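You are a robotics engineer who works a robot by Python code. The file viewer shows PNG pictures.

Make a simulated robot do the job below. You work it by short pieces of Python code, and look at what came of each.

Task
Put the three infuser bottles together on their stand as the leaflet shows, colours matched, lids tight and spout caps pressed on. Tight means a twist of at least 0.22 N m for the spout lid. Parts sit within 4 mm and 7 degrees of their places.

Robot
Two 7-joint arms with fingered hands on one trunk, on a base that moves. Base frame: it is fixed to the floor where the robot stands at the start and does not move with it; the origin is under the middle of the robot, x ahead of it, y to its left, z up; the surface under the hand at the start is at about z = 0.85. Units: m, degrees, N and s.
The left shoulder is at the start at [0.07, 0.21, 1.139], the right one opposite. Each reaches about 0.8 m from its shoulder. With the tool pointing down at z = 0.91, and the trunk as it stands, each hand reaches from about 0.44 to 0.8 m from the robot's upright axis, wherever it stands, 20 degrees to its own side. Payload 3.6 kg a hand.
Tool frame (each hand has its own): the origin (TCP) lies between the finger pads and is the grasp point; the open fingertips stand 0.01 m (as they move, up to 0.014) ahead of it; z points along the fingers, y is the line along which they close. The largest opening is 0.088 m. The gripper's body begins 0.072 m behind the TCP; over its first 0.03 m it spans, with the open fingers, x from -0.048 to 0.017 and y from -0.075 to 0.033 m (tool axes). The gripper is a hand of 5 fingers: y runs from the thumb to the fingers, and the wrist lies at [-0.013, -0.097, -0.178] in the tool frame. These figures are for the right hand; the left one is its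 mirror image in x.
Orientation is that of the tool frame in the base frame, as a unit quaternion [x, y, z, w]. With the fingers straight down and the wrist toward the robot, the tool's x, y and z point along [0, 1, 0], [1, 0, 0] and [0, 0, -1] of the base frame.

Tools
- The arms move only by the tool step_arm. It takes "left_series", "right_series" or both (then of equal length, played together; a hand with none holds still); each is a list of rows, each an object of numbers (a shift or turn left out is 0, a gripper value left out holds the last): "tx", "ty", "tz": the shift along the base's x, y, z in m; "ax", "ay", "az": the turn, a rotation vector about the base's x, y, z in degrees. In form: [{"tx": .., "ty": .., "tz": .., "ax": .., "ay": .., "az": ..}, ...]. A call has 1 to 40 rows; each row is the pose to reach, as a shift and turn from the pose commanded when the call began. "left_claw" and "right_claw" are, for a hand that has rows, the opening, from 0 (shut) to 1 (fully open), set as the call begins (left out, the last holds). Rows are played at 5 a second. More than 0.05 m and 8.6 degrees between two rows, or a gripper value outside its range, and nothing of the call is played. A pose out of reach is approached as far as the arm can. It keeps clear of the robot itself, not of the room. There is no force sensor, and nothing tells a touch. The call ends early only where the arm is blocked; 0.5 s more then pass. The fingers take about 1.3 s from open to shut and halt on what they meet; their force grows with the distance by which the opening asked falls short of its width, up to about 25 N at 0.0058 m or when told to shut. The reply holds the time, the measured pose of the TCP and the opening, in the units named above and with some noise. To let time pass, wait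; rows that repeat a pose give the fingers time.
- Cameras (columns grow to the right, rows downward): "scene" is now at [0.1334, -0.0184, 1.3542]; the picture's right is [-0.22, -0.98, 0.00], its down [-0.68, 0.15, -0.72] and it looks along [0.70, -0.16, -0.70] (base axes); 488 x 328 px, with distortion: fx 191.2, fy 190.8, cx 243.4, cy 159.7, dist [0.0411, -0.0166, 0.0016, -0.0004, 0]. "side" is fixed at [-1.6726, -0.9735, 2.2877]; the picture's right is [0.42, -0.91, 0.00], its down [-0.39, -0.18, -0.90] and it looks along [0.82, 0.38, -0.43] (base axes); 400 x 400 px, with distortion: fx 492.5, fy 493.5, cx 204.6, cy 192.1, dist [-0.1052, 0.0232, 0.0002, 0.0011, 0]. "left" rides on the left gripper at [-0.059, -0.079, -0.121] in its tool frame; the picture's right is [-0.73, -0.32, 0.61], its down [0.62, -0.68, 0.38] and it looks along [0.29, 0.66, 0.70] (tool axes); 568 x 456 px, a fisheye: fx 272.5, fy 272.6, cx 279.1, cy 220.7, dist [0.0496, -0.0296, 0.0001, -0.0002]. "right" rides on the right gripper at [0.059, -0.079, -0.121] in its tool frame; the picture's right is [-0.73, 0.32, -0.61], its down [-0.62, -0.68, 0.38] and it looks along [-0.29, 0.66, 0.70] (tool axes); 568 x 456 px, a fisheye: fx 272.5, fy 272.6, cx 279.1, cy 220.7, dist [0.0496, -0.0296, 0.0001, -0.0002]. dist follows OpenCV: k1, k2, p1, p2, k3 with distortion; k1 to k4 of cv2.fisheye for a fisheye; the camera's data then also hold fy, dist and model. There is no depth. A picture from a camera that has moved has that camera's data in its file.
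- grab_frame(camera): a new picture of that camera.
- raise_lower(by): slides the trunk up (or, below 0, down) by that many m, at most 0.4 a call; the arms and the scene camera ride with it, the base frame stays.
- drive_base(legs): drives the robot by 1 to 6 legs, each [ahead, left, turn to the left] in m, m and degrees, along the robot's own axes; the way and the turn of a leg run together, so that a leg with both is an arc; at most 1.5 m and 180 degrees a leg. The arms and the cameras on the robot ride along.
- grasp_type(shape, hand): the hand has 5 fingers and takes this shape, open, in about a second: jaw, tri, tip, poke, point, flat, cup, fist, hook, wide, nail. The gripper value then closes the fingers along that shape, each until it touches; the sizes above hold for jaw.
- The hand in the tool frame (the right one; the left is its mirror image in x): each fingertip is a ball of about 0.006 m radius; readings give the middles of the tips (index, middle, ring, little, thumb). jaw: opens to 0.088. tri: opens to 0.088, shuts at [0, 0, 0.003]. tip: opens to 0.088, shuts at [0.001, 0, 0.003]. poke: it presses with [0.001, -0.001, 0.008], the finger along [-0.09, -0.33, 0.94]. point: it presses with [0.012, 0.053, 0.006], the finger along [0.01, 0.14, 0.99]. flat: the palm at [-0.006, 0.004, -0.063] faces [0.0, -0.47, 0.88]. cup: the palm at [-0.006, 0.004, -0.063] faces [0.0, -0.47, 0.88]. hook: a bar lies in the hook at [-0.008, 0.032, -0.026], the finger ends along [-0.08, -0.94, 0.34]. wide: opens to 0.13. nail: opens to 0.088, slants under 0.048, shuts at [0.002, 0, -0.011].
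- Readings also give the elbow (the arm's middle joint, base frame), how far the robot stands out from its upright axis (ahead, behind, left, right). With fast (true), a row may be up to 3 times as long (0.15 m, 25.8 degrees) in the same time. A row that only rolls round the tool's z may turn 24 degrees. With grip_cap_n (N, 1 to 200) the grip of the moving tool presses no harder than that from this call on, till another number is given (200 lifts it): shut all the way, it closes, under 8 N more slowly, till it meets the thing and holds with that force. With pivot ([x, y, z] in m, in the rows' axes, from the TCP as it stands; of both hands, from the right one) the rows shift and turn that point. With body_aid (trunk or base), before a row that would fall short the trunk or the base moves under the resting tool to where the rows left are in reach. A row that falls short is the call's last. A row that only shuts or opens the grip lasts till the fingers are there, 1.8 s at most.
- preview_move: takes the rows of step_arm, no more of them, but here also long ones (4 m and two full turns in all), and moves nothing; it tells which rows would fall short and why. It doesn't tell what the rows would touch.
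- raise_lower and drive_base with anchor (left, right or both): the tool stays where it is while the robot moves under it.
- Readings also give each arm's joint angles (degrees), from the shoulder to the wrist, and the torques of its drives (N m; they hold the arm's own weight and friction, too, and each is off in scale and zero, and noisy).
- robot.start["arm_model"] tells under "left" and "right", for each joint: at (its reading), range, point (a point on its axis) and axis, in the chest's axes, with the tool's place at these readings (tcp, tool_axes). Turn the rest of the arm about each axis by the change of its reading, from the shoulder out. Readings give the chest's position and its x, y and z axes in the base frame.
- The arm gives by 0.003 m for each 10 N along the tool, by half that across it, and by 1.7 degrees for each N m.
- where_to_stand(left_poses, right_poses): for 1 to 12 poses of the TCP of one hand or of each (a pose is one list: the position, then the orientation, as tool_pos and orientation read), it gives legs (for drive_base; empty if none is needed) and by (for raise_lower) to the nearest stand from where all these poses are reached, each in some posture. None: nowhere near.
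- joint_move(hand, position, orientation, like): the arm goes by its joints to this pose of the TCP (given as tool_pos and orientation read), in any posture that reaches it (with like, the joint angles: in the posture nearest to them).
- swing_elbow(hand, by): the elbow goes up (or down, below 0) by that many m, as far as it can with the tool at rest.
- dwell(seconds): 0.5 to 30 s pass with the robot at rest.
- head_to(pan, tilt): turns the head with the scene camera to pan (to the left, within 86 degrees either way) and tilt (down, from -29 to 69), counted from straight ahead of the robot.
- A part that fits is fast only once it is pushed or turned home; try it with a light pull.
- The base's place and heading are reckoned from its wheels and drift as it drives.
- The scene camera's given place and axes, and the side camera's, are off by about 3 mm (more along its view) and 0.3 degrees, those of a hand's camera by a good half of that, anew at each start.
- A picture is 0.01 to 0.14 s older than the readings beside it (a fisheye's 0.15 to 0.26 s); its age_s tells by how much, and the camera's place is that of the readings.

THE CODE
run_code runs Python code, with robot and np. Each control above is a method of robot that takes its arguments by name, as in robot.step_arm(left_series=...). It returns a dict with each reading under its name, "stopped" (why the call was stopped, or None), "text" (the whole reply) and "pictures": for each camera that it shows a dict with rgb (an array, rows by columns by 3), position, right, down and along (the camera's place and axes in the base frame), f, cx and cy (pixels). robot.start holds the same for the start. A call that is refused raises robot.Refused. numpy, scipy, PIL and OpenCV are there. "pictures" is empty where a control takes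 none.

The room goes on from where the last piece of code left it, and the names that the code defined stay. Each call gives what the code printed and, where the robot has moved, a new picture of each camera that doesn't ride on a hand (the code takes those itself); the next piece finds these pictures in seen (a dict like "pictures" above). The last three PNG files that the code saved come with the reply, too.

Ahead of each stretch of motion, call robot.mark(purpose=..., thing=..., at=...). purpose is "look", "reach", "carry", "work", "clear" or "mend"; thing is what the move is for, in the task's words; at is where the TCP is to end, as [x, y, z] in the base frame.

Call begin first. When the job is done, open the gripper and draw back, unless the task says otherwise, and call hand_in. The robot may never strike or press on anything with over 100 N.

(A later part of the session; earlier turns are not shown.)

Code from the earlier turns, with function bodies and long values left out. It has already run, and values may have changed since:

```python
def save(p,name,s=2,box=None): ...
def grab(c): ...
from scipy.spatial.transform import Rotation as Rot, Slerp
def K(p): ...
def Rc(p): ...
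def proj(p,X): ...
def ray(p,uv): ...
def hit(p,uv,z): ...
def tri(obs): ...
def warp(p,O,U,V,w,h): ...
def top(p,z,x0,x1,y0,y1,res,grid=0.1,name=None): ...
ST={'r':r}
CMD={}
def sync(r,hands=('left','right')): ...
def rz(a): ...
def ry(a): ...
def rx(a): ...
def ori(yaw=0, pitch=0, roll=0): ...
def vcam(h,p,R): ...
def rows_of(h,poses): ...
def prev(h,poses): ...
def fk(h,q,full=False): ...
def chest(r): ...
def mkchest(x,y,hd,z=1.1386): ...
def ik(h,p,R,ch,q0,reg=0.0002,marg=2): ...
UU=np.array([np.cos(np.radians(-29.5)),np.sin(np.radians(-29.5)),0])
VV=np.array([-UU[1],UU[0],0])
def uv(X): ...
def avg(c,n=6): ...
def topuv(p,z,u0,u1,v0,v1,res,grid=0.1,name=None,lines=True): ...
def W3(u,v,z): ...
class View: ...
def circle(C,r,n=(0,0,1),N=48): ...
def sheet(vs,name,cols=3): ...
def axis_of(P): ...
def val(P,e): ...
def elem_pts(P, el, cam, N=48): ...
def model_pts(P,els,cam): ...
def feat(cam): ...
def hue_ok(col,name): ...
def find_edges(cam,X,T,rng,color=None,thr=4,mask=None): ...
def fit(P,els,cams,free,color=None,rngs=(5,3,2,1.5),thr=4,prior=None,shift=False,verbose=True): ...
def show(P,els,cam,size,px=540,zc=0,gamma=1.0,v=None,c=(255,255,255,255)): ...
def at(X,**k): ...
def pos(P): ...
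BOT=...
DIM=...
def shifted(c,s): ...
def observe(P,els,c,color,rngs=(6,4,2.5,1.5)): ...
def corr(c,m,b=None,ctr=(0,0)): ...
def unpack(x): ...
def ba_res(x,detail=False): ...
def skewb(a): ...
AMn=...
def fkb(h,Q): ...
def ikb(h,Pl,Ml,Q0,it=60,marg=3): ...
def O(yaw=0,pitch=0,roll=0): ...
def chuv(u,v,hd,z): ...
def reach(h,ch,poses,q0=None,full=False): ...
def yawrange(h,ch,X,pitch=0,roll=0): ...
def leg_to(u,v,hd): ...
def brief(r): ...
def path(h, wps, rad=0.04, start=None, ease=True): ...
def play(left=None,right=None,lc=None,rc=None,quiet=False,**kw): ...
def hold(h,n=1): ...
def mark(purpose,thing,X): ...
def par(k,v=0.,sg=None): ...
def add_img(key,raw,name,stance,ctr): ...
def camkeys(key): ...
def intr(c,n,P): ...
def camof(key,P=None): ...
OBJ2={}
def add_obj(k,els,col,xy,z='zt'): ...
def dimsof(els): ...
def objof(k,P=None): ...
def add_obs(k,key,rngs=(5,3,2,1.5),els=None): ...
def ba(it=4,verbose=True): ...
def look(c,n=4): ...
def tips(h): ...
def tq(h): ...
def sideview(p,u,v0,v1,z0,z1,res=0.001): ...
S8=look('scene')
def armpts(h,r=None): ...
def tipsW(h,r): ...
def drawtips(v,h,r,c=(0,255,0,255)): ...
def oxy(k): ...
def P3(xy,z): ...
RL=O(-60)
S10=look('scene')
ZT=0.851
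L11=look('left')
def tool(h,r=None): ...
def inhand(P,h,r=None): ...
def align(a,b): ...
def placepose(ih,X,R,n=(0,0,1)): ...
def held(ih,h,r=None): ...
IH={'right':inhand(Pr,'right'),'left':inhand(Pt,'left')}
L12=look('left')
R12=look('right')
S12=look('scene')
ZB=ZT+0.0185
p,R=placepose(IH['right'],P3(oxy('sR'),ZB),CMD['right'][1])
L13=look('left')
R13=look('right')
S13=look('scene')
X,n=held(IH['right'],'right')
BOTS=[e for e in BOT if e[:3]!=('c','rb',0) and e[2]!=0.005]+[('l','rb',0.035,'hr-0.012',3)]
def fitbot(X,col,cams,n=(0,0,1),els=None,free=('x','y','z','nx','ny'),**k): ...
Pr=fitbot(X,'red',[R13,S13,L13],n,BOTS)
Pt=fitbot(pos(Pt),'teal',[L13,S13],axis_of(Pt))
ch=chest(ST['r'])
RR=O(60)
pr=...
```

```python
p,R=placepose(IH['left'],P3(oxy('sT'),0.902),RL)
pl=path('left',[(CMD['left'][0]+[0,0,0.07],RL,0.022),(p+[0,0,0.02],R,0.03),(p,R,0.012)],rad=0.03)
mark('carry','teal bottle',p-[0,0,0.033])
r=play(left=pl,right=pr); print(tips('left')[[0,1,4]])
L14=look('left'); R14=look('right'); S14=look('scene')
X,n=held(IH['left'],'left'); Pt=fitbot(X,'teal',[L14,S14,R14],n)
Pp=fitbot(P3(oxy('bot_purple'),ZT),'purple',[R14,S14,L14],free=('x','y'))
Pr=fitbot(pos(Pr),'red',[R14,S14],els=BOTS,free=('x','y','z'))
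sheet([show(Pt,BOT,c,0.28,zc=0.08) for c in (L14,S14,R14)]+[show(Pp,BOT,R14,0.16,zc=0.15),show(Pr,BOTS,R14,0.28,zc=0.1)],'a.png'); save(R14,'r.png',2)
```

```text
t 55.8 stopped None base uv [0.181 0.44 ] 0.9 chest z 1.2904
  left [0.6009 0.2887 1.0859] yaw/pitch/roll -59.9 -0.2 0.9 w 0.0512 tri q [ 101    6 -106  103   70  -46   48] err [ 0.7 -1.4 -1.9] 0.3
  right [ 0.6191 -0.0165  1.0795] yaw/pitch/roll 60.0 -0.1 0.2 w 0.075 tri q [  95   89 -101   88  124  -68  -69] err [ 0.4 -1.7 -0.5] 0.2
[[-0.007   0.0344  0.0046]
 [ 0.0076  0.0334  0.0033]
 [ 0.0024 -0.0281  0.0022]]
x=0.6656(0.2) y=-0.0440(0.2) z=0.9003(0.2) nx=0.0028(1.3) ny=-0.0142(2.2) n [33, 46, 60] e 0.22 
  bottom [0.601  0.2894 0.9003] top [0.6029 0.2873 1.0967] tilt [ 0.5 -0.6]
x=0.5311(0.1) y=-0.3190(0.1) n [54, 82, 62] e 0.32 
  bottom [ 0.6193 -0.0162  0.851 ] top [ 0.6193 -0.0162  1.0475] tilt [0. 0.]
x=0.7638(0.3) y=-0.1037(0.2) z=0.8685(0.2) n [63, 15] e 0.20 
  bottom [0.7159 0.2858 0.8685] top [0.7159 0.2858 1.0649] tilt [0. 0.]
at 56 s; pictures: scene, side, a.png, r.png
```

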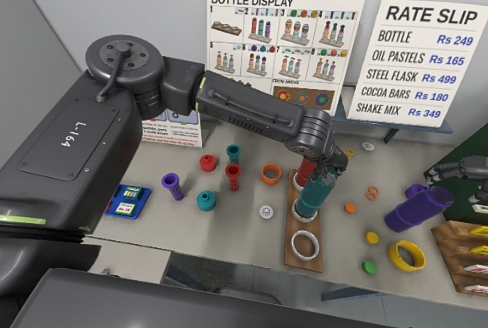

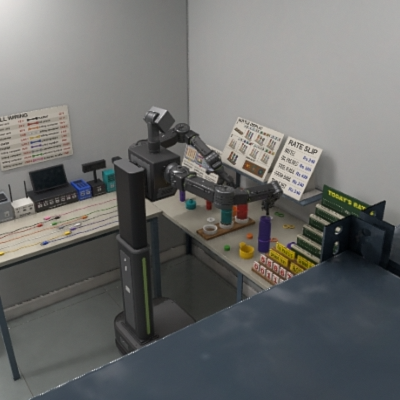

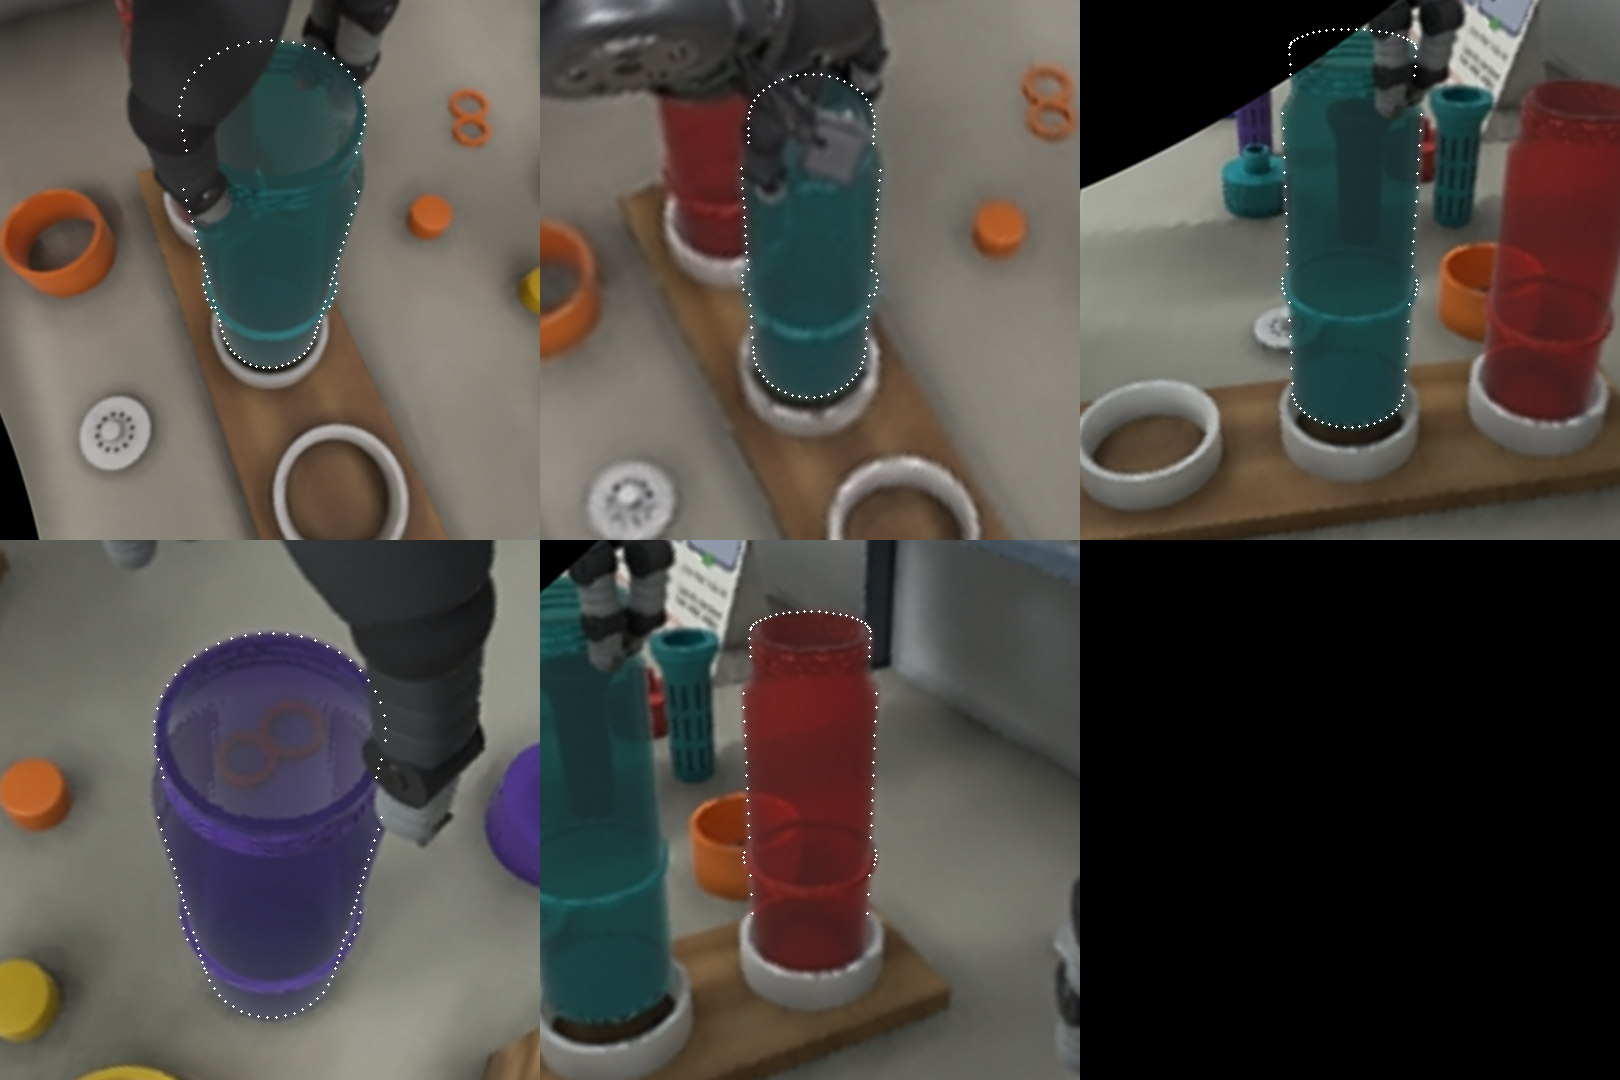

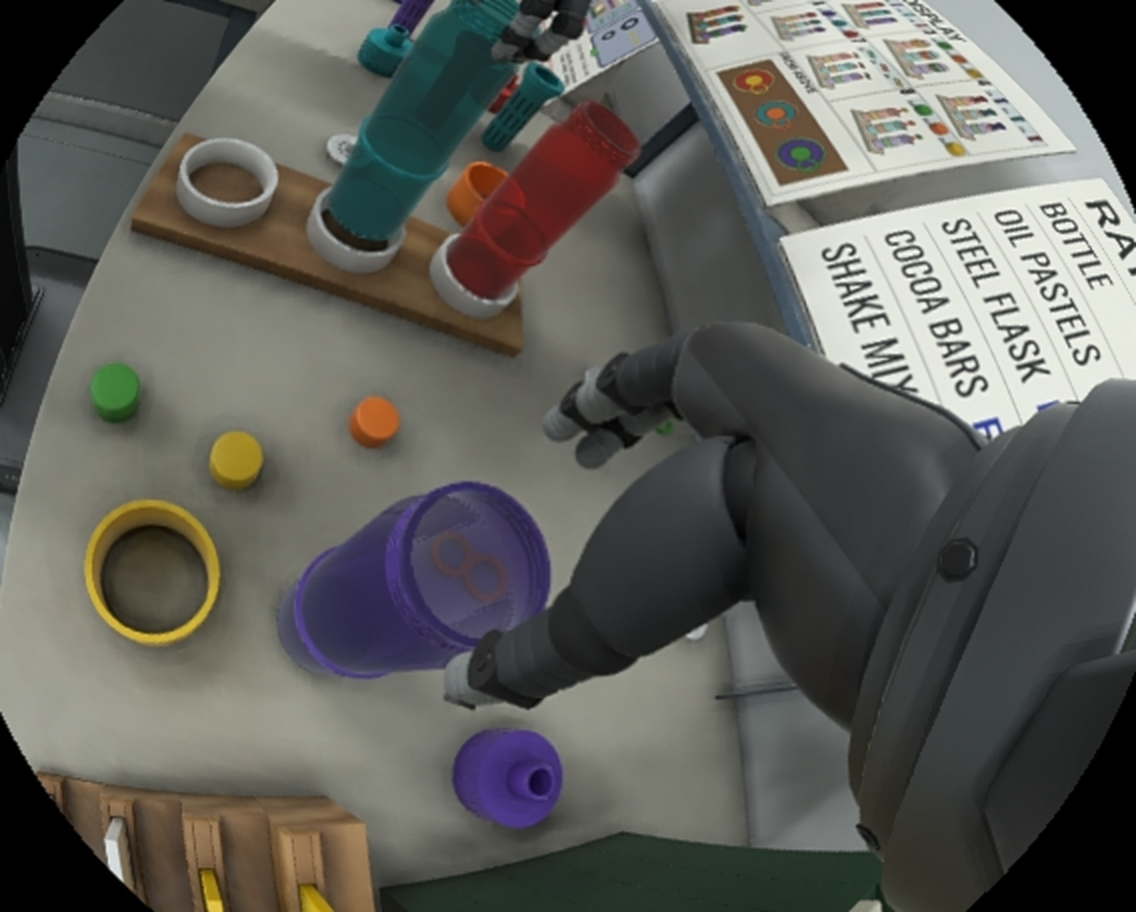

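```python
sync(ST['r']); ZB=ZT+0.018
IH['left']=inhand(Pt,'left')
p,R=placepose(IH['left'],P3(oxy('sT'),ZB),CMD['left'][1])
pl=path('left',[(p+[0,0,0.026],R,0.005),(p+[0,0,0.0003],R,0.007)],rad=0.003)
GR=P3(pos(Pp),1.038)
pr=path('right',[(GR,RR,0.01)])
r=play(left=pl,right=pr,rc=0.76); print(tips('right')[[0,1,4]])
L15=look('left'); R15=look('right'); S15=look('scene')
X,n=held(IH['left'],'left'); print(uv(X)); Pt=fitbot(X,'teal',[L15,S15,R15],n,BOTS)
if abs(Pt['z']-ZB)<0.002:
    mark('reach','purple bottle',GR)
    r=play(left=hold('left',2),right=hold('right',2),lc=0.85,rc=0,grip_cap_n=14); print(tips('left')[[0,1,4]],tips('right')[[0,1,4]])
    L16=look('left'); R16=look('right'); S16=look('scene')
    Pp=fitbot(pos(Pp),'purple',[R16,S16,L16]); Pt=fitbot(pos(Pt),'teal',[L16,S16,R16],els=BOTS)
    sheet([show(Pp,BOT,c,0.28,zc=0.1) for c in (L16,S16,R16)],'a.png')
```

```text
t 57.5 stopped None base uv [0.181 0.44 ] 0.9 chest z 1.2904
  left [0.5996 0.2901 1.0568] yaw/pitch/roll -59.9 0.3 0.8 w 0.0518 tri q [  98    6 -108  103   63  -44   52] err [ 0.2 -0.3  1.9] 0.4
  right [ 0.6185 -0.0165  1.0392] yaw/pitch/roll 60.0 -0.1 0.2 w 0.0662 tri q [  90   88 -103   86  127  -62  -74] err [-0.8 -0.3  1.2] 0.2
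[[ 0.0069  0.0387  0.0029]
 [-0.0072  0.0393  0.003 ]
 [-0.0005 -0.0398  0.0037]]
[0.6003 0.289  0.8712]
x=0.6659(0.3) y=-0.0451(0.4) z=0.8700(0.4) nx=-0.0055(2.3) ny=0.0000(4.2) n [27, 29, 32] e 0.23 
  bottom [0.6017 0.2887 0.87  ] top [0.6008 0.2881 1.0665] tilt [-0.3 -0.2]
t 59.3 stopped None base uv [0.181 0.44 ] 0.9 chest z 1.2904
  left [0.5997 0.2899 1.0569] yaw/pitch/roll -59.9 0.5 0.8 w 0.0783 tri q [  98    6 -108  103   63  -44   52] err [ 0.3 -0.5  2. ] 0.3
  right [ 0.6185 -0.0166  1.0392] yaw/pitch/roll 60.0 -0.1 0.2 w 0.0481 tri q [  90   88 -103   86  127  -62  -74] err [-0.8 -0.4  1.2] 0.2
[[-0.0069  0.0441  0.004 ]
 [ 0.0078  0.0426  0.0045]
 [ 0.0001 -0.0449  0.0034]] [[ 0.0081  0.0295  0.004 ]
 [-0.0083  0.0291  0.0035]
 [ 0.0002 -0.0312  0.0023]]
x=0.5294(0.3) y=-0.3179(0.3) z=0.8505(0.2) nx=0.0078(2.4) ny=-0.0053(1.7) n [37, 81, 60] e 0.28 
  bottom [ 0.6173 -0.016   0.8505] top [ 0.6191 -0.0162  1.0469] tilt [ 0.5 -0. ]
x=0.6658(0.3) y=-0.0455(0.4) z=0.8696(0.3) nx=-0.0056(2.2) ny=0.0029(3.6) n [28, 27, 34] e 0.25 
  bottom [0.6019 0.2882 0.8696] top [0.6007 0.2882 1.0661] tilt [-0.4 -0. ]
at 59 s; pictures: scene, side, a.png
```

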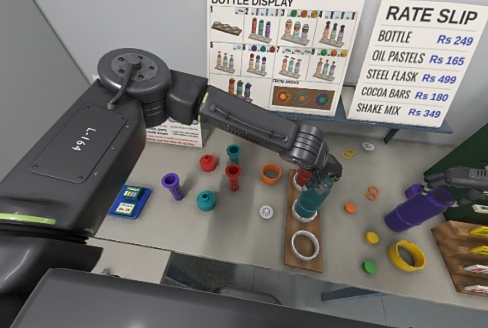

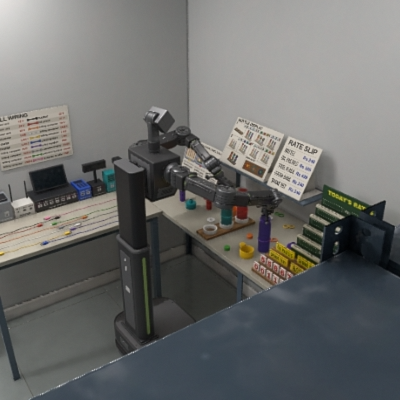

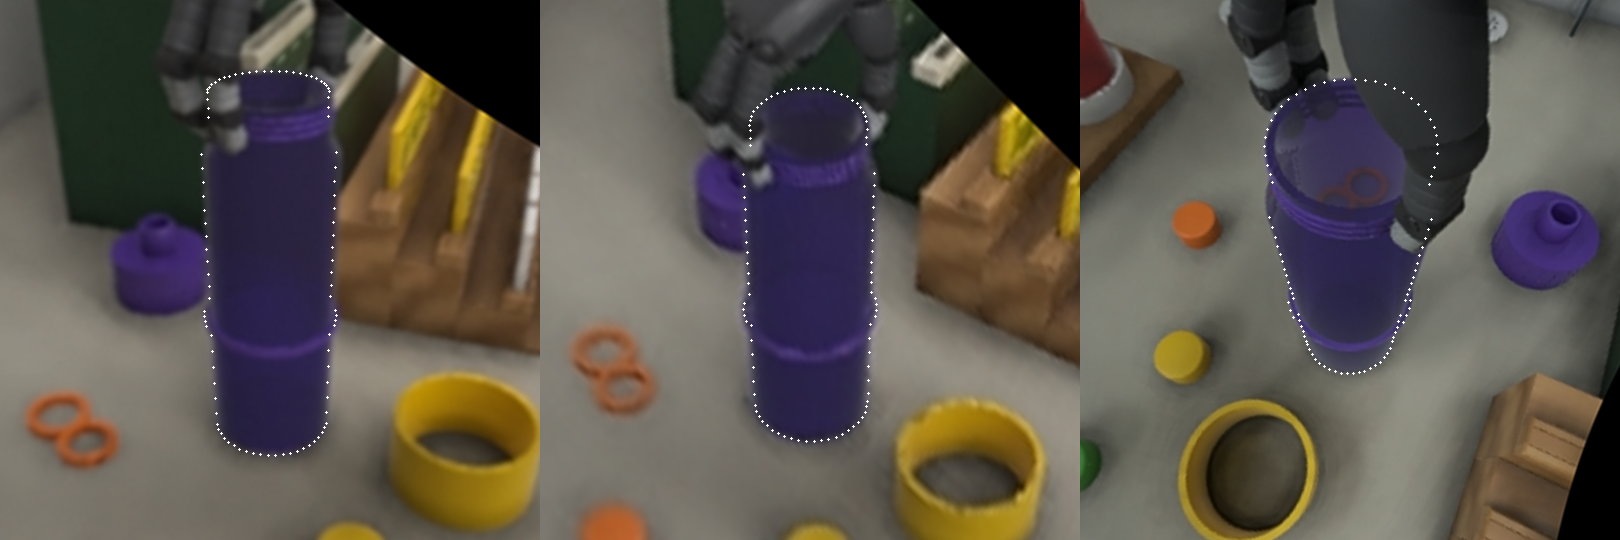

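```python
def seg(a,b,r,n): return [(np.array(a)+(np.array(b)-np.array(a))*t,r) for t in np.linspace(0,1,n)]
def handsph(h,w=0.088,shape='tri'):
    S=[]; yt=w/2+0.006
    fx=[0.007,-0.007] if shape!='jaw' else [0.005,-0.009,-0.023,-0.036]
    if shape in('tip','nail'): fx=[0.002]
    for i,x in enumerate(fx):
        dz=[0,0,-0.003,-0.018][i]; k=[x,0.038+w*0.17,-0.026+dz*0.6]
        S+=[('tip',np.array([x,yt,0.003+dz]),0.006)]+[('finger',)+s for s in seg([x,yt+0.002,-0.005+dz],k,0.007,3)+seg(k,[x,0.026,-0.062],0.0085,4)]
    if shape!='jaw':
        for x in ([-0.022,-0.034] if shape=='tri' else [-0.009,-0.022,-0.034]): S+=[('curl',)+s for s in seg([x,-0.006,-0.046],[x,0.018,-0.037],0.007,3)+seg([x,0.02,-0.04],[x,0.022,-0.065],0.008,3)]
    k=[0,-0.024-w*0.27,-0.028]
    S+=[('tip',np.array([0,-yt,0.002]),0.006)]+[('thumb',)+s for s in seg([0,-yt-0.001,-0.005],k,0.0075,3)+seg(np.array(k)+[0,0.002,-0.01],[0,-0.028,-0.068],0.012,4)]
    for x in (-0.03,-0.015,0.001): S+=[('palm',)+s for s in seg([x,0.016,-0.074],[x*0.8-0.002,-0.035,-0.097],0.017,4)]
    S+=[('wrist',)+s for s in seg([-0.013,-0.055,-0.122],[-0.013,-0.075,-0.149],0.034,2)]+[('wrist',np.array([-0.013,-0.097,-0.178]),0.05)]
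    S+=[('cam',np.array([0.062,-0.085,-0.128]),0.019),('cam',np.array([0.035,-0.08,-0.14]),0.015)]
    C=np.array([s[1] for s in S]); 
    if h=='left': C=C*[-1,1,1]
    return [s[0] for s in S],C,np.array([s[2] for s in S])
def armsph(pts):
    S=[('fore',)+s for s in seg(pts[5],pts[4],0.038,7)]+[('elbow',pts[3],0.06),('elbow',pts[4],0.048)]+[('upper',)+s for s in seg(pts[3],pts[2],0.052,6)]
    return [s[0] for s in S],np.array([s[1] for s in S]),np.array([s[2] for s in S])
def drawhand(v,h,r,w,shape):
    p,R=tool(h,r); n,C,rr=handsph(h,w,shape); C=R.apply(C)+p; n2,C2,r2=armsph(armpts(h,r))
    for c,q in zip(np.vstack([C,C2]),np.r_[rr,r2]): v.circ(c,q,c-v.o,(0,255,0,140),14 if q<0.015 else 28)
    return v
def hv(c,h,size,off=(0,-0.03,-0.06)):
    p,R=tool(h,c['st']); return View(c,p+R.apply(off),size,540,gamma=0.6)
sheet([drawhand(hv(L11,'right',0.2,(0,0,-0.03)),'right',L11['st'],0.05,'tri'),drawhand(hv(S10,'left',0.35),'left',S10['st'],0.088,'tri'),drawhand(hv(S10,'right',0.35),'right',S10['st'],0.088,'tri'),
 hv(L11,'right',0.2,(0,0,-0.03)),drawhand(hv(S14,'left',0.6,(0,-0.2,-0.2)),'left',S14['st'],0.055,'tri'),drawhand(hv(S8,'left',0.6,(0,-0.15,-0.15)),'left',S8['st'],0.075,'jaw')],'a.png')
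```

```text
at 59 s; pictures: a.png
```

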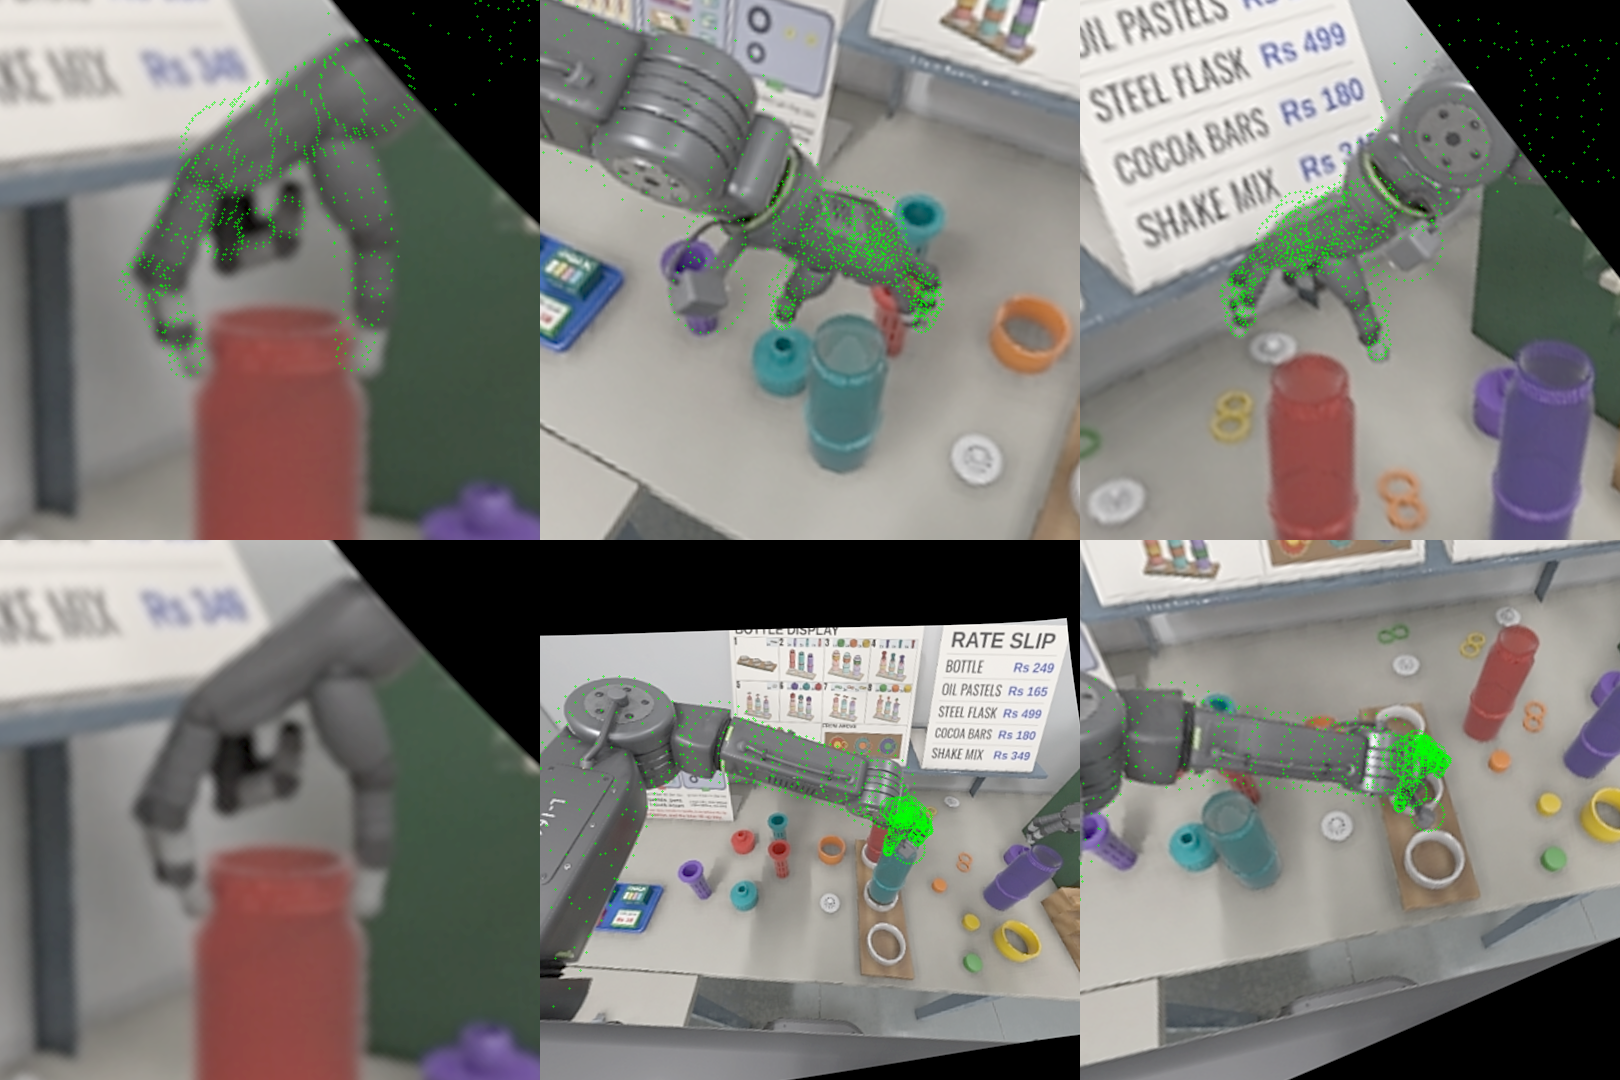

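```python
def handsph(h,w=0.088,shape='tri'):
    S=[]; yt=w/2+0.006
    fx=[0.007,-0.007] if shape!='jaw' else [0.005,-0.009,-0.023,-0.036]
    if shape in('tip','nail'): fx=[0.002]
    for i,x in enumerate(fx):
        dz=[0,0,-0.003,-0.018][i]; k=[x,0.034+w*0.21,-0.024+dz*0.6]
        S+=[('tip',np.array([x,yt,0.003+dz]),0.006)]+[('finger',)+s for s in seg([x,yt+0.002,-0.005+dz],k,0.007,3)+seg(k,[x,0.024,-0.06],0.0085,4)]
    if shape!='jaw':
        for x in ([-0.022,-0.034] if shape=='tri' else [-0.009,-0.022,-0.034]): S+=[('curl',)+s for s in seg([x,-0.006,-0.046],[x,-0.004,-0.036],0.006,2)+seg([x,-0.004,-0.036],[x,0.015,-0.031],0.007,3)+seg([x,0.016,-0.036],[x,0.02,-0.062],0.008,3)]
    k=[0,-0.024-w*0.27,-0.028]
    S+=[('tip',np.array([0,-yt,0.002]),0.006)]+[('thumb',)+s for s in seg([0,-yt-0.001,-0.005],k,0.0075,3)+seg(np.array(k)+[0,0.002,-0.01],[0,-0.028,-0.068],0.012,4)]
    for x in (-0.031,-0.015,0.003): S+=[('palm',)+s for s in seg([x,0.012,-0.071],[x*0.8-0.002,-0.035,-0.097],0.016,4)]
    S+=[('wrist',)+s for s in seg([-0.013,-0.055,-0.122],[-0.013,-0.075,-0.149],0.034,2)]+[('wrist',np.array([-0.013,-0.097,-0.178]),0.05)]
    S+=[('cam',np.array([0.062,-0.085,-0.128]),0.021),('cam',np.array([0.035,-0.08,-0.14]),0.015)]
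    C=np.array([s[1] for s in S]); 
    if h=='left': C=C*[-1,1,1]
    return [s[0] for s in S],C,np.array([s[2] for s in S])
M_UV=np.array([UU,VV,[0,0,1.]])
SC={'table':('b',0.41,1.02,-1.5,1.31,0.80,0.851),'sidetable':('b',-1.5,0.41,0.695,1.31,0.80,0.851),'shelf':('b',0.817,1.02,-0.095,0.70,1.087,1.103),'wall':('b',1.02,1.2,-2,2,0,3),'lwall':('b',-2,2,1.31,1.5,0,3),
'postR':('b',0.985,1.02,-0.105,-0.075,0.85,1.09),'postL':('b',0.985,1.02,0.675,0.70,0.85,1.09),'leaflet':('s',0.828,1.10,0.60,-0.06,0.66,1.37),'sign':('s',0.843,0.85,0.35,0.72,1.17,1.16),
'grack1':('b',0.62,0.87,-0.8,-0.19,0.85,1.0),'grack2':('b',0.68,0.87,-0.8,-0.19,1.0,1.12),'grack3':('b',0.74,0.87,-0.8,-0.19,1.12,1.3),'wrack':('b',0.44,0.62,-0.7,-0.125,0.85,0.96),
'tray':('b',0.49,0.612,0.85,1.155,0.85,0.868),'boxF':('b',0.50,0.545,0.87,1.125,0.85,0.878),'boxB':('b',0.555,0.60,0.87,1.125,0.85,0.892),'devices':('b',-0.5,0.425,1.12,1.31,0.85,1.06),'board':('b',0.428,0.775,0.23,0.348,0.85,0.869)}
def cyl(k,xy,r,z0,z1): a=uv(xy[:2]); SC[k]=('c',a[0],a[1],r,z0,z1)
for k in OBJ2:
    t=k.split('_')[0]; sz={'band':(0.0373,0.037),'cap':(0.016,0.018),'inf':(0.027,0.118),'lid':(0.033,0.055)}.get(t) or ((0.024,0.02) if k.startswith('str') else None)
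    if sz: cyl(k,oxy(k),sz[0],ZT,ZT+sz[1])
def setbot(k,xy):
    cyl(k,xy,0.032,ZB,ZB+0.17); cyl(k+'.neck',xy,0.028,ZB+0.17,ZB+0.1965); cyl(k+'.ridge',xy,0.0355,ZB+0.07,ZB+0.075); cyl(k+'.soc',xy,0.04,ZB,ZT+0.04)
for k,s_ in (('red','sR'),('teal','sT'),('purple','sP')): setbot(k,oxy(s_))
def sdist(pr,X):
    if pr[0]=='b':
        lo=np.array(pr[1::2]);hi=np.array(pr[2::2]); q=np.maximum(lo-X,X-hi)
    elif pr[0]=='c': q=np.stack([np.hypot(X[...,0]-pr[1],X[...,1]-pr[2])-pr[3],np.maximum(pr[4]-X[...,2],X[...,2]-pr[5])],-1)
    else:
        _,u0,z0,sl,v0,v1,z1=pr; q=np.stack([(u0+sl*(X[...,2]-z0)-X[...,0])/np.hypot(1,sl),np.maximum(v0-X[...,1],X[...,1]-v1),np.maximum(z0-X[...,2],X[...,2]-z1)],-1)
    return np.linalg.norm(np.maximum(q,0),axis=-1)+np.minimum(q.max(-1),0)
def follow(h,poses,ch=None,q0=None):
    c,C=ch or chest(ST['r']); q=np.array(ST['r'][h+'_joint angles'] if q0 is None else q0,float)[None]; out=[]
    for p,R in poses:
        q,ep,er,pts=ikb(h,(C.T@(np.array(p)-c))[None],(C.T@R.as_matrix())[None],q,it=14,marg=1); out.append((q[0].copy(),ep[0],er[0],pts[0]@C.T+c))
    return out
def check(h,poses,w=0.088,shape=None,skip=(),lim=0.02,ch=None,q0=None,carry=None,ret=False):
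    shape=shape or ST['r'][h+'_shape']; n,C,rr=handsph(h,w,shape); F=follow(h,poses,ch,q0); res={}
    if carry is not None: n=n+['load']*len(carry[0]); C=np.vstack([C,carry[0]]); rr=np.r_[rr,carry[1]]
    for i,((p,R),f) in enumerate(zip(poses,F)):
        n2,C2,r2=armsph(f[3]); X=np.vstack([R.apply(C)+p,C2])@M_UV.T; Rr=np.r_[rr,r2]; N=n+n2
        for k,pr in SC.items():
            if k in skip or k.split('.')[0] in skip: continue
            d=sdist(pr,X)-Rr; j=d.argmin()
            if d[j]<res.get(k,(lim,))[0]: res[k]=(d[j],N[j],i)
    bad=[i for i,f in enumerate(F) if f[1]>0.002 or f[2]>1]
    if ret: return res,bad,F
    print(h,len(poses),'rows; ik fails',bad,'q end',F[-1][0].round().astype(int).tolist(),'|',', '.join('%s:%s %.0f@%d'%(k,v[1],v[0]*1000,v[2]) for k,v in sorted(res.items(),key=lambda x:x[1][0])))
    return F[-1][0]
def side(h,d,phi): return O(d+90,0,-phi) if h=='left' else O(d-90,0,phi)
def dense(h,wps,start=None): return path(h,wps,start=start)
B=P3(oxy('band_orange'),ZT+0.029)
for d,phi in ((-34,50),(-34,55),(-40,55),(-28,55)):
    Rb=side('left',d,phi); print(d,phi)
    ps=path('left',[(CMD['left'][0]+[0,0,0.05],CMD['left'][1],0.025),(W3(0.66,0.42,1.12),Slerp([0,1],Rot.concatenate([CMD['left'][1],Rb]))(0.5)),(B+[0,0,0.14],Rb),(B+[0,0,0.05],Rb,0.03),(B,Rb,0.015)])
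    q=check('left',ps,shape='jaw')
    for d2 in (-80,-100):
        T=P3(oxy('sT'),ZB+0.075+0.029); R2_=side('left',d2,phi)
        check('left',path('left',[(B+[0,0,0.2],Rb),(T+[0,0,0.15],R2_),(T,R2_,0.02)],start=(B,Rb)),shape='jaw',q0=q,skip=('band_orange','table'))
```

```text
-34 50
left 24 rows; ik fails [15, 16, 17, 18, 19] q end [35, 7, -75, 78, -24, -75, 152] | table:tip 5@23, band_orange:thumb 6@23, teal.neck:tip 14@0, board:tip 16@23
left 18 rows; ik fails [] q end [-3, -11, -39, 108, -10, -54, 62] | teal:palm 6@16, teal.neck:palm 10@15, teal.ridge:tip 14@17, purple.neck:cam 20@17
left 21 rows; ik fails [] q end [14, 3, -45, 105, 22, -53, 54] | teal:palm 6@19, teal.neck:palm 10@18, teal.ridge:tip 14@20
-34 55
left 24 rows; ik fails [14, 15, 16, 17] q end [30, 7, -70, 78, -33, -70, 154] | table:tip 2@23, band_orange:thumb 6@23, teal.neck:tip 14@0, board:tip 16@23
left 18 rows; ik fails [] q end [8, 3, -51, 108, -9, -50, 87] | teal:finger 9@15, teal.neck:finger 13@14, teal.ridge:tip 13@17, purple.neck:cam 19@17
left 21 rows; ik fails [] q end [18, 9, -51, 104, 25, -45, 62] | teal:finger 9@18, teal.neck:finger 13@17, teal.ridge:tip 13@20
-40 55
left 24 rows; ik fails [16, 17] q end [46, 12, -94, 80, -18, -71, 168] | table:tip 2@23, band_orange:thumb 6@23, teal.neck:tip 14@0, board:tip 19@23
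left 18 rows; ik fails [] q end [12, 6, -55, 108, -10, -51, 93] | teal:finger 9@15, teal.neck:finger 13@14, teal.ridge:tip 13@17, purple.neck:cam 19@17
left 20 rows; ik fails [] q end [23, 13, -57, 104, 24, -42, 71] | teal:finger 9@17, teal.neck:finger 13@16, teal.ridge:tip 13@19
-28 55
left 25 rows; ik fails [14, 15, 16, 17] q end [16, -5, -48, 74, -51, -64, 144] | table:tip 2@24, band_orange:thumb 6@24, board:tip 14@24, teal.neck:tip 14@0
left 19 rows; ik fails [] q end [6, 1, -49, 108, -9, -50, 82] | teal:finger 9@16, teal.neck:finger 13@15, teal.ridge:tip 13@18, purple.neck:cam 19@18
left 21 rows; ik fails [] q end [15, 7, -47, 104, 26, -46, 57] | teal:finger 9@18, teal.neck:finger 13@17, teal.ridge:tip 13@20
at 59 s; pictures: none, as the robot has not moved
```

```python
Bg=P3(oxy('band_green'),ZT+0.029)
x,y,hd=ST['r']['robot x, y, heading']
for z in (1.29,1.24,1.20):
    ch=(chest(ST['r'])[0]*[1,1,0]+[0,0,z],chest(ST['r'])[1])
    for d in (40,50,60,70,80,90):
        Rb=side('left',d,50); ok,Q,pts=reach('left',ch,[(Bg+[0,0,0.15],Rb)],q0=[60,50,-100,50,40,-20,60],full=True); print(z,d,end=' ')
        check('left',path('left',[(Bg,Rb,0.02)],start=(Bg+[0,0,0.15],Rb)),shape='jaw',ch=ch,q0=Q[0],skip=('band_green','table'),lim=0.03)
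sheet([topuv(camof('S10'),ZT,0.3,0.7,0.95,1.35,0.0005,0.05),topuv(camof('S10'),ZT+0.025,0.3,0.7,0.95,1.35,0.0005,0.05),topuv(camof('L3'),ZT+0.025,0.3,0.7,0.95,1.35,0.0005,0.05),topuv(camof('S2'),ZT+0.025,0.3,0.7,0.95,1.35,0.0005,0.05)],'a.png',2)
```

```text
1.29 40 left 9 rows; ik fails [1, 2, 3, 4, 5, 6, 7, 8] q end [39, 46, -146, 3, 92, -23, 171] | devices:palm 11@0, tray:thumb 18@8
1.29 50 left 9 rows; ik fails [] q end [5, 59, -18, 54, 1, -59, 168] | devices:finger 11@0, tray:thumb 23@8
1.29 60 left 9 rows; ik fails [] q end [16, 56, -26, 46, 4, -66, 171] | devices:finger 12@0, boxF:palm 23@8, tray:palm 24@8
1.29 70 left 9 rows; ik fails [0, 1, 2, 3, 4] q end [29, 50, -28, 31, 0, -69, 171] | devices:finger 16@0, boxF:palm 19@8, tray:palm 19@8, boxB:wrist 27@8
1.29 80 left 9 rows; ik fails [0, 1, 2, 3, 4, 7, 8] q end [47, 41, -12, 3, -25, -64, 171] | tray:finger 16@8, boxF:palm 17@8, boxB:palm 20@8, devices:finger 22@0
1.29 90 left 9 rows; ik fails [0, 1, 3, 4, 5, 6, 7, 8] q end [47, 40, -146, 3, 115, -69, 171] | tray:finger 11@8, boxF:palm 14@8, boxB:palm 14@8
1.24 40 left 9 rows; ik fails [4, 5, 6, 7, 8] q end [103, 89, -146, 73, 35, -47, 171] | devices:palm 11@0, tray:thumb 18@8
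1.24 50 left 9 rows; ik fails [2, 3, 4, 5, 6, 7, 8] q end [83, 68, -146, 48, 66, -44, 171] | devices:finger 11@0, tray:thumb 23@8
1.24 60 left 9 rows; ik fails [0, 1, 2] q end [11, 65, -26, 59, 12, -73, 171] | devices:finger 12@0, boxF:palm 23@8, tray:palm 24@8
1.24 70 left 9 rows; ik fails [0, 1, 2, 3, 4, 5, 6] q end [22, 60, -29, 49, 10, -79, 171] | devices:finger 16@0, boxF:palm 19@8, tray:palm 19@8, boxB:wrist 27@8
1.24 80 left 9 rows; ik fails [0, 1, 2, 3, 4, 5, 6, 7, 8] q end [56, 44, -143, 3, 101, -65, 171] | tray:finger 16@8, boxF:palm 17@8, boxB:palm 20@8, devices:finger 22@0
1.24 90 left 9 rows; ik fails [0, 1, 2, 3, 4, 6, 7, 8] q end [55, 42, -146, 3, 109, -72, 171] | tray:finger 11@8, boxF:palm 14@8, boxB:palm 14@8
1.2 40 left 9 rows; ik fails [6, 7, 8] q end [112, 95, -146, 79, 26, -54, 171] | devices:palm 11@0, tray:thumb 18@8
1.2 50 left 9 rows; ik fails [4, 5, 6, 7, 8] q end [111, 90, -146, 76, 36, -60, 171] | devices:finger 11@0, tray:thumb 23@8
1.2 60 left 9 rows; ik fails [0, 1, 2, 3, 4] q end [8, 72, -24, 67, 17, -77, 171] | devices:finger 12@0, boxF:palm 23@8, tray:palm 24@8
1.2 70 left 9 rows; ik fails [0, 1, 2, 3, 4, 5, 6, 7, 8] q end [-65, 104, 21, 63, 64, -65, 171] | devices:finger 16@0, boxF:palm 19@8, tray:palm 19@8, boxB:wrist 27@8
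1.2 80 left 9 rows; ik fails [0, 1, 2, 3, 4, 5, 6, 7, 8] q end [60, 45, -144, 3, 100, -69, 167] | tray:finger 16@8, boxF:palm 17@8, boxB:palm 20@8, devices:finger 22@0
1.2 90 left 9 rows; ik fails [0, 1, 2, 3, 4, 5, 6] q end [62, 45, -144, 3, 102, -75, 171] | tray:finger 11@8, boxF:palm 14@8, boxB:palm 14@8
at 59 s; pictures: a.png
```

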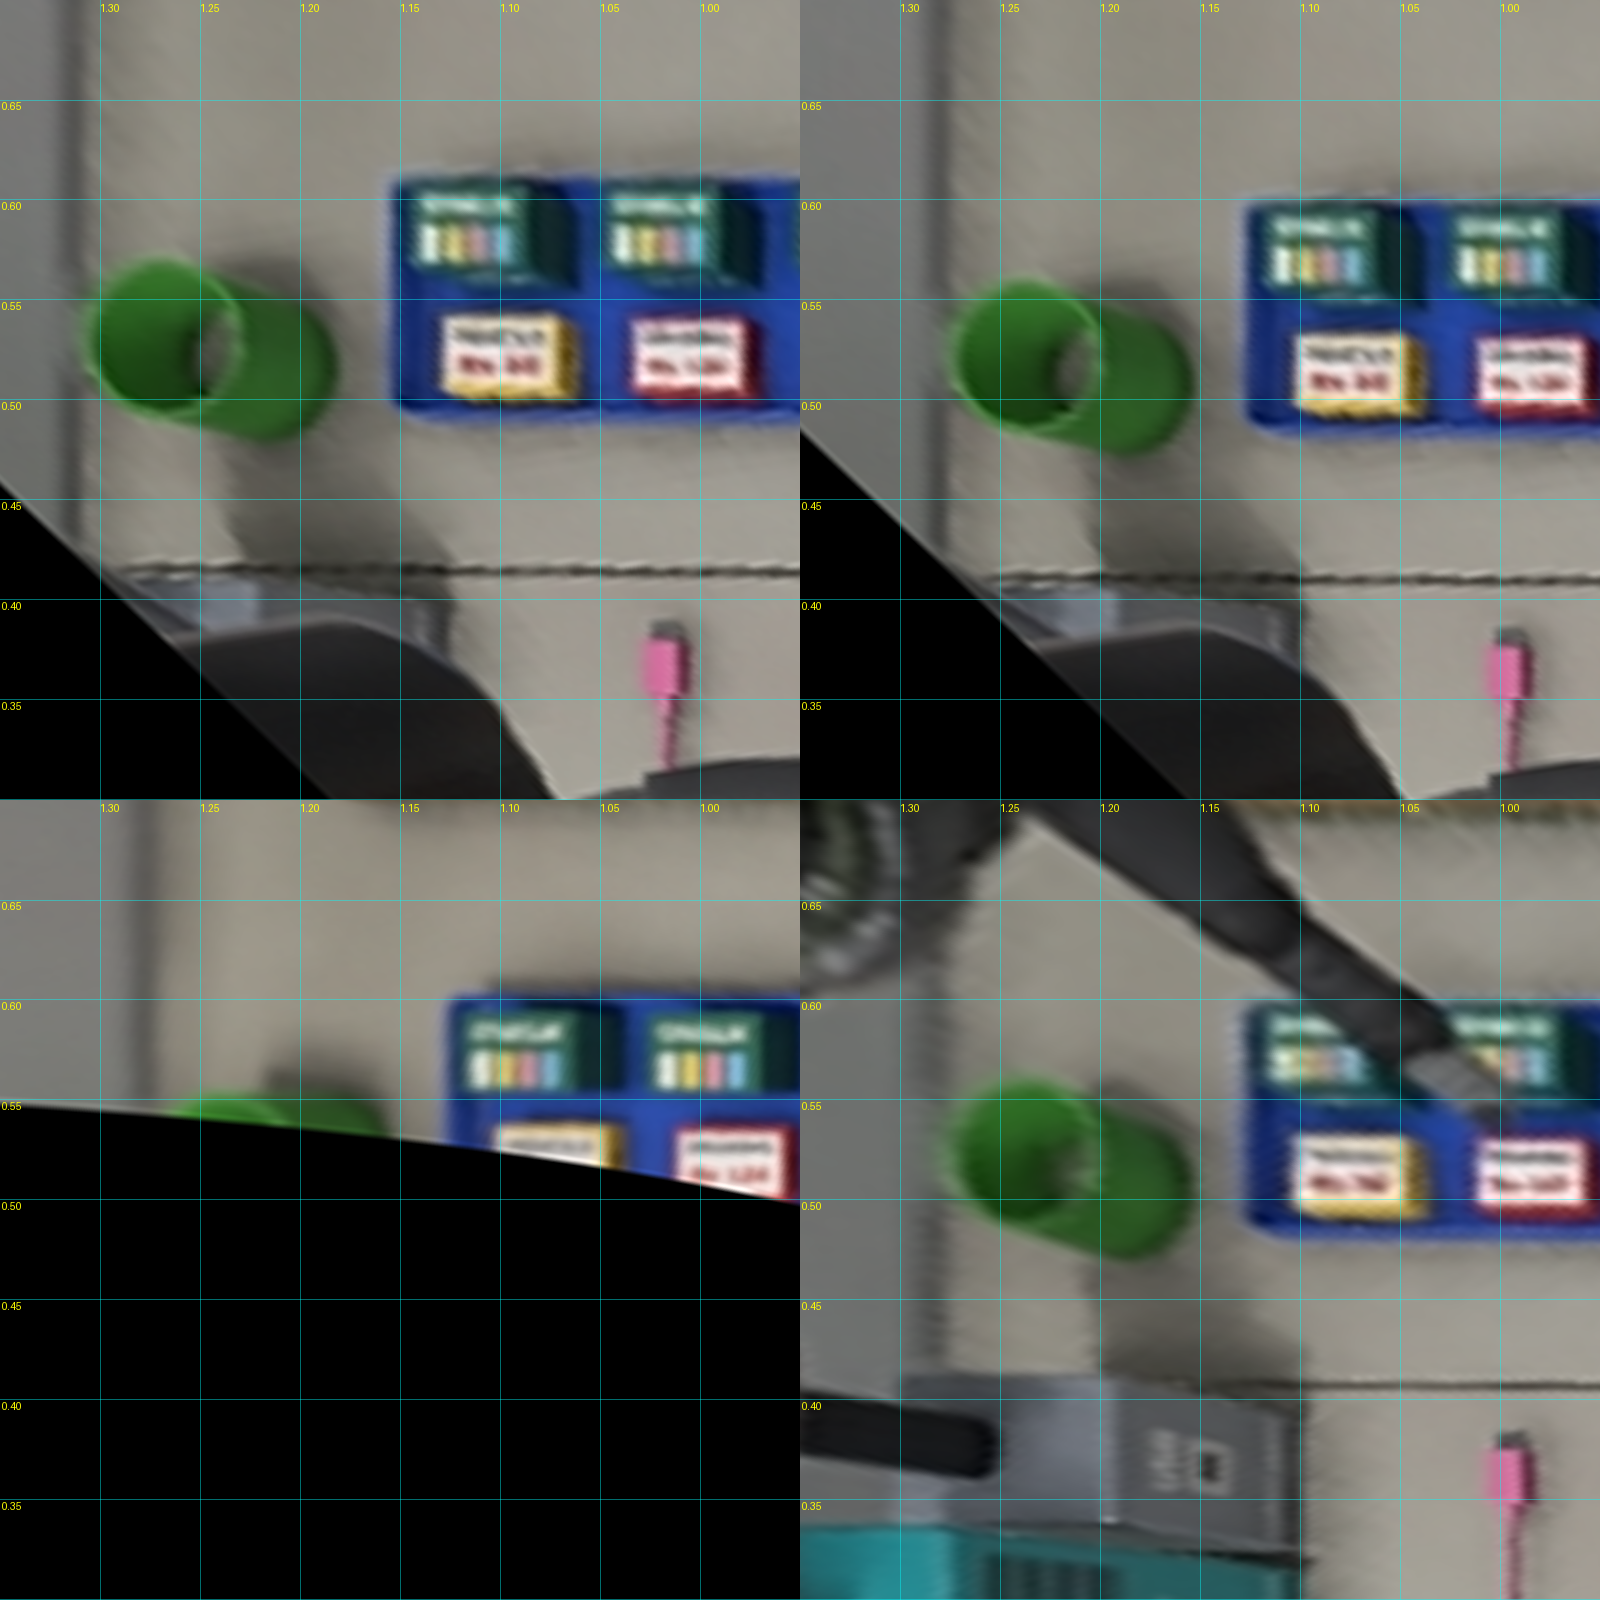

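```python
SC['devices']=('b',-0.5,0.405,1.12,1.31,0.85,1.06)
rng_=np.random.default_rng(0)
def allik(h,p,R,ch=None,N=150):
    c,C=ch or chest(ST['r']); rg=AMn[h]['rg']; Q0=rng_.uniform(rg[:,0],rg[:,1],(N,7)); Q0[:,0]=rng_.uniform(0,130,N); Q0[:,1]=rng_.uniform(0,90,N); Q0[:,2]=rng_.uniform(-140,0,N)
    Q,ep,er,pts=ikb(h,np.tile(C.T@(p-c),(N,1)),np.tile(C.T@R.as_matrix(),(N,1,1)),Q0,it=50,marg=2)
    ok=(ep<0.001)&(er<0.3)&(Q[:,2]<20); Q=Q[ok]; mg=np.minimum(Q-rg[:,0],rg[:,1]-Q).min(1); o=np.argsort(-mg)
    return Q[o],mg[o],(pts[ok]@C.T+c)[o]
for phi in (50,):
  for d in (0,15,30,45,60):
    Rb=side('left',d,phi); Q,mg,pts=allik('left',Bg,Rb)
    print(phi,d,len(Q))
    for sg in (1,-1):
        i=np.where(Q[:,5]*sg>0)[0]
        if len(i): print('   ',Q[i[0]].round(),mg[i[0]].round(),'elbow',uv(pts[i[0],3]).round(2),end=' '); check('left',[(Bg,Rb)],shape='jaw',q0=Q[i[0]],skip=('band_green','table'),lim=0.03)
for d in (0,15,30,45):
    ps=path('left',[(CMD['left'][0]+[0,0,0.06],CMD['left'][1],0.025),(W3(0.62,0.55,1.13),O(-30)),(W3(0.62,0.9,1.08),O(45,0,-20)),(Bg+[0,0,0.12],side('left',d,50)),(Bg,side('left',d,50),0.03)])
    print(d,len(ps),prev('left',ps[::2]+ps[-1:]))
```

```text
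50 0 111
    [-15.  64.  -9.  45.  56.   5.  94.] 43.0 elbow [0.23 0.93 1.15] left 1 rows; ik fails [] q end [-15, 64, -9, 45, 56, 5, 94] | devices:wrist -50@0, tray:tip 10@0
    [-13.  54.  17.  45.  99.  -9.  25.] 43.0 elbow [0.23 0.9  1.11] left 1 rows; ik fails [] q end [-13, 54, 17, 45, 99, -9, 25] | devices:wrist -50@0, tray:tip 10@0
50 15 88
    [  36.   78. -101.   56.  160.   27.   44.] 4.0 elbow [0.29 0.95 1.21] left 1 rows; ik fails [] q end [36, 78, -101, 56, 160, 27, 44] | devices:wrist -20@0, tray:thumb 12@0
    [-16.  51.  17.  56.   2. -19. 130.] 42.0 elbow [0.22 0.9  1.11] left 1 rows; ik fails [] q end [-16, 51, 17, 56, 2, -19, 130] | devices:wrist -20@0, tray:thumb 12@0
50 30 46
    [-11.  50.  13.  59.  -9. -38. 145.] 27.0 elbow [0.23 0.89 1.1 ] left 1 rows; ik fails [] q end [-11, 50, 13, 59, -9, -38, 145] | tray:thumb 15@0, devices:wrist 17@0
50 45 100
    [  63.   69. -129.   56. -148.   46.   23.] 16.0 elbow [0.35 0.93 1.22] left 1 rows; ik fails [] q end [63, 69, -129, 56, -148, 46, 23] | tray:thumb 21@0
    [ -0.  45.  14.  56. -17. -53. 148.] 24.0 elbow [0.27 0.87 1.08] left 1 rows; ik fails [] q end [0, 45, 14, 56, -17, -53, 148] | tray:thumb 21@0
50 60 96
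    [  59.   63. -121.   46. -131.   55.   15.] 26.0 elbow [0.37 0.91 1.19] left 1 rows; ik fails [] q end [59, 63, -121, 46, -131, 55, 15] | boxF:palm 23@0, tray:palm 24@0
    [ 14.  40.  16.  46. -29. -62. 152.] 19.0 elbow [0.32 0.86 1.07] left 1 rows; ik fails [] q end [14, 40, 16, 46, -29, -62, 152] | boxF:palm 23@0, tray:palm 24@0
0 31 every row is in reach
left fingertips at the last pose, as now bent (base frame): [[1.078, 0.841, 0.884], [1.069, 0.844, 0.873], [1.004, 0.825, 0.895], [0.994, 0.83, 0.892], [1.029, 0.766, 0.879]]
15 32 every row is in reach
left fingertips at the last pose, as now bent (base frame): [[1.068, 0.847, 0.884], [1.058, 0.848, 0.873], [1.0, 0.812, 0.895], [0.989, 0.815, 0.892], [1.041, 0.762, 0.879]]
30 33 left hand would fall short: row 17, 18 (row 17: joint 1, 3 at its end (1 is at the shoulder); short by 0.042 m and 0.0 degrees; another posture of the arm reaches the last pose; with body_aid the robot looks for a place from which the rows are in reach)
left fingertips at the last pose, as now bent (base frame): [[1.057, 0.85, 0.884], [1.047, 0.849, 0.873], [1.0, 0.799, 0.895], [0.989, 0.799, 0.892], [1.052, 0.761, 0.879]]
45 35 left hand would fall short: row 16 (row 16: the arm is stretched; short by 0.041 m and 234.0 degrees; another posture of the arm reaches the last pose; with body_aid the robot looks for a place from which the rows are in reach)
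left fingertips at the last pose, as now bent (base frame): [[1.045, 0.85, 0.884], [1.036, 0.847, 0.873], [1.004, 0.787, 0.895], [0.993, 0.784, 0.892], [1.064, 0.763, 0.879]]
at 59 s; pictures: scene, side
```

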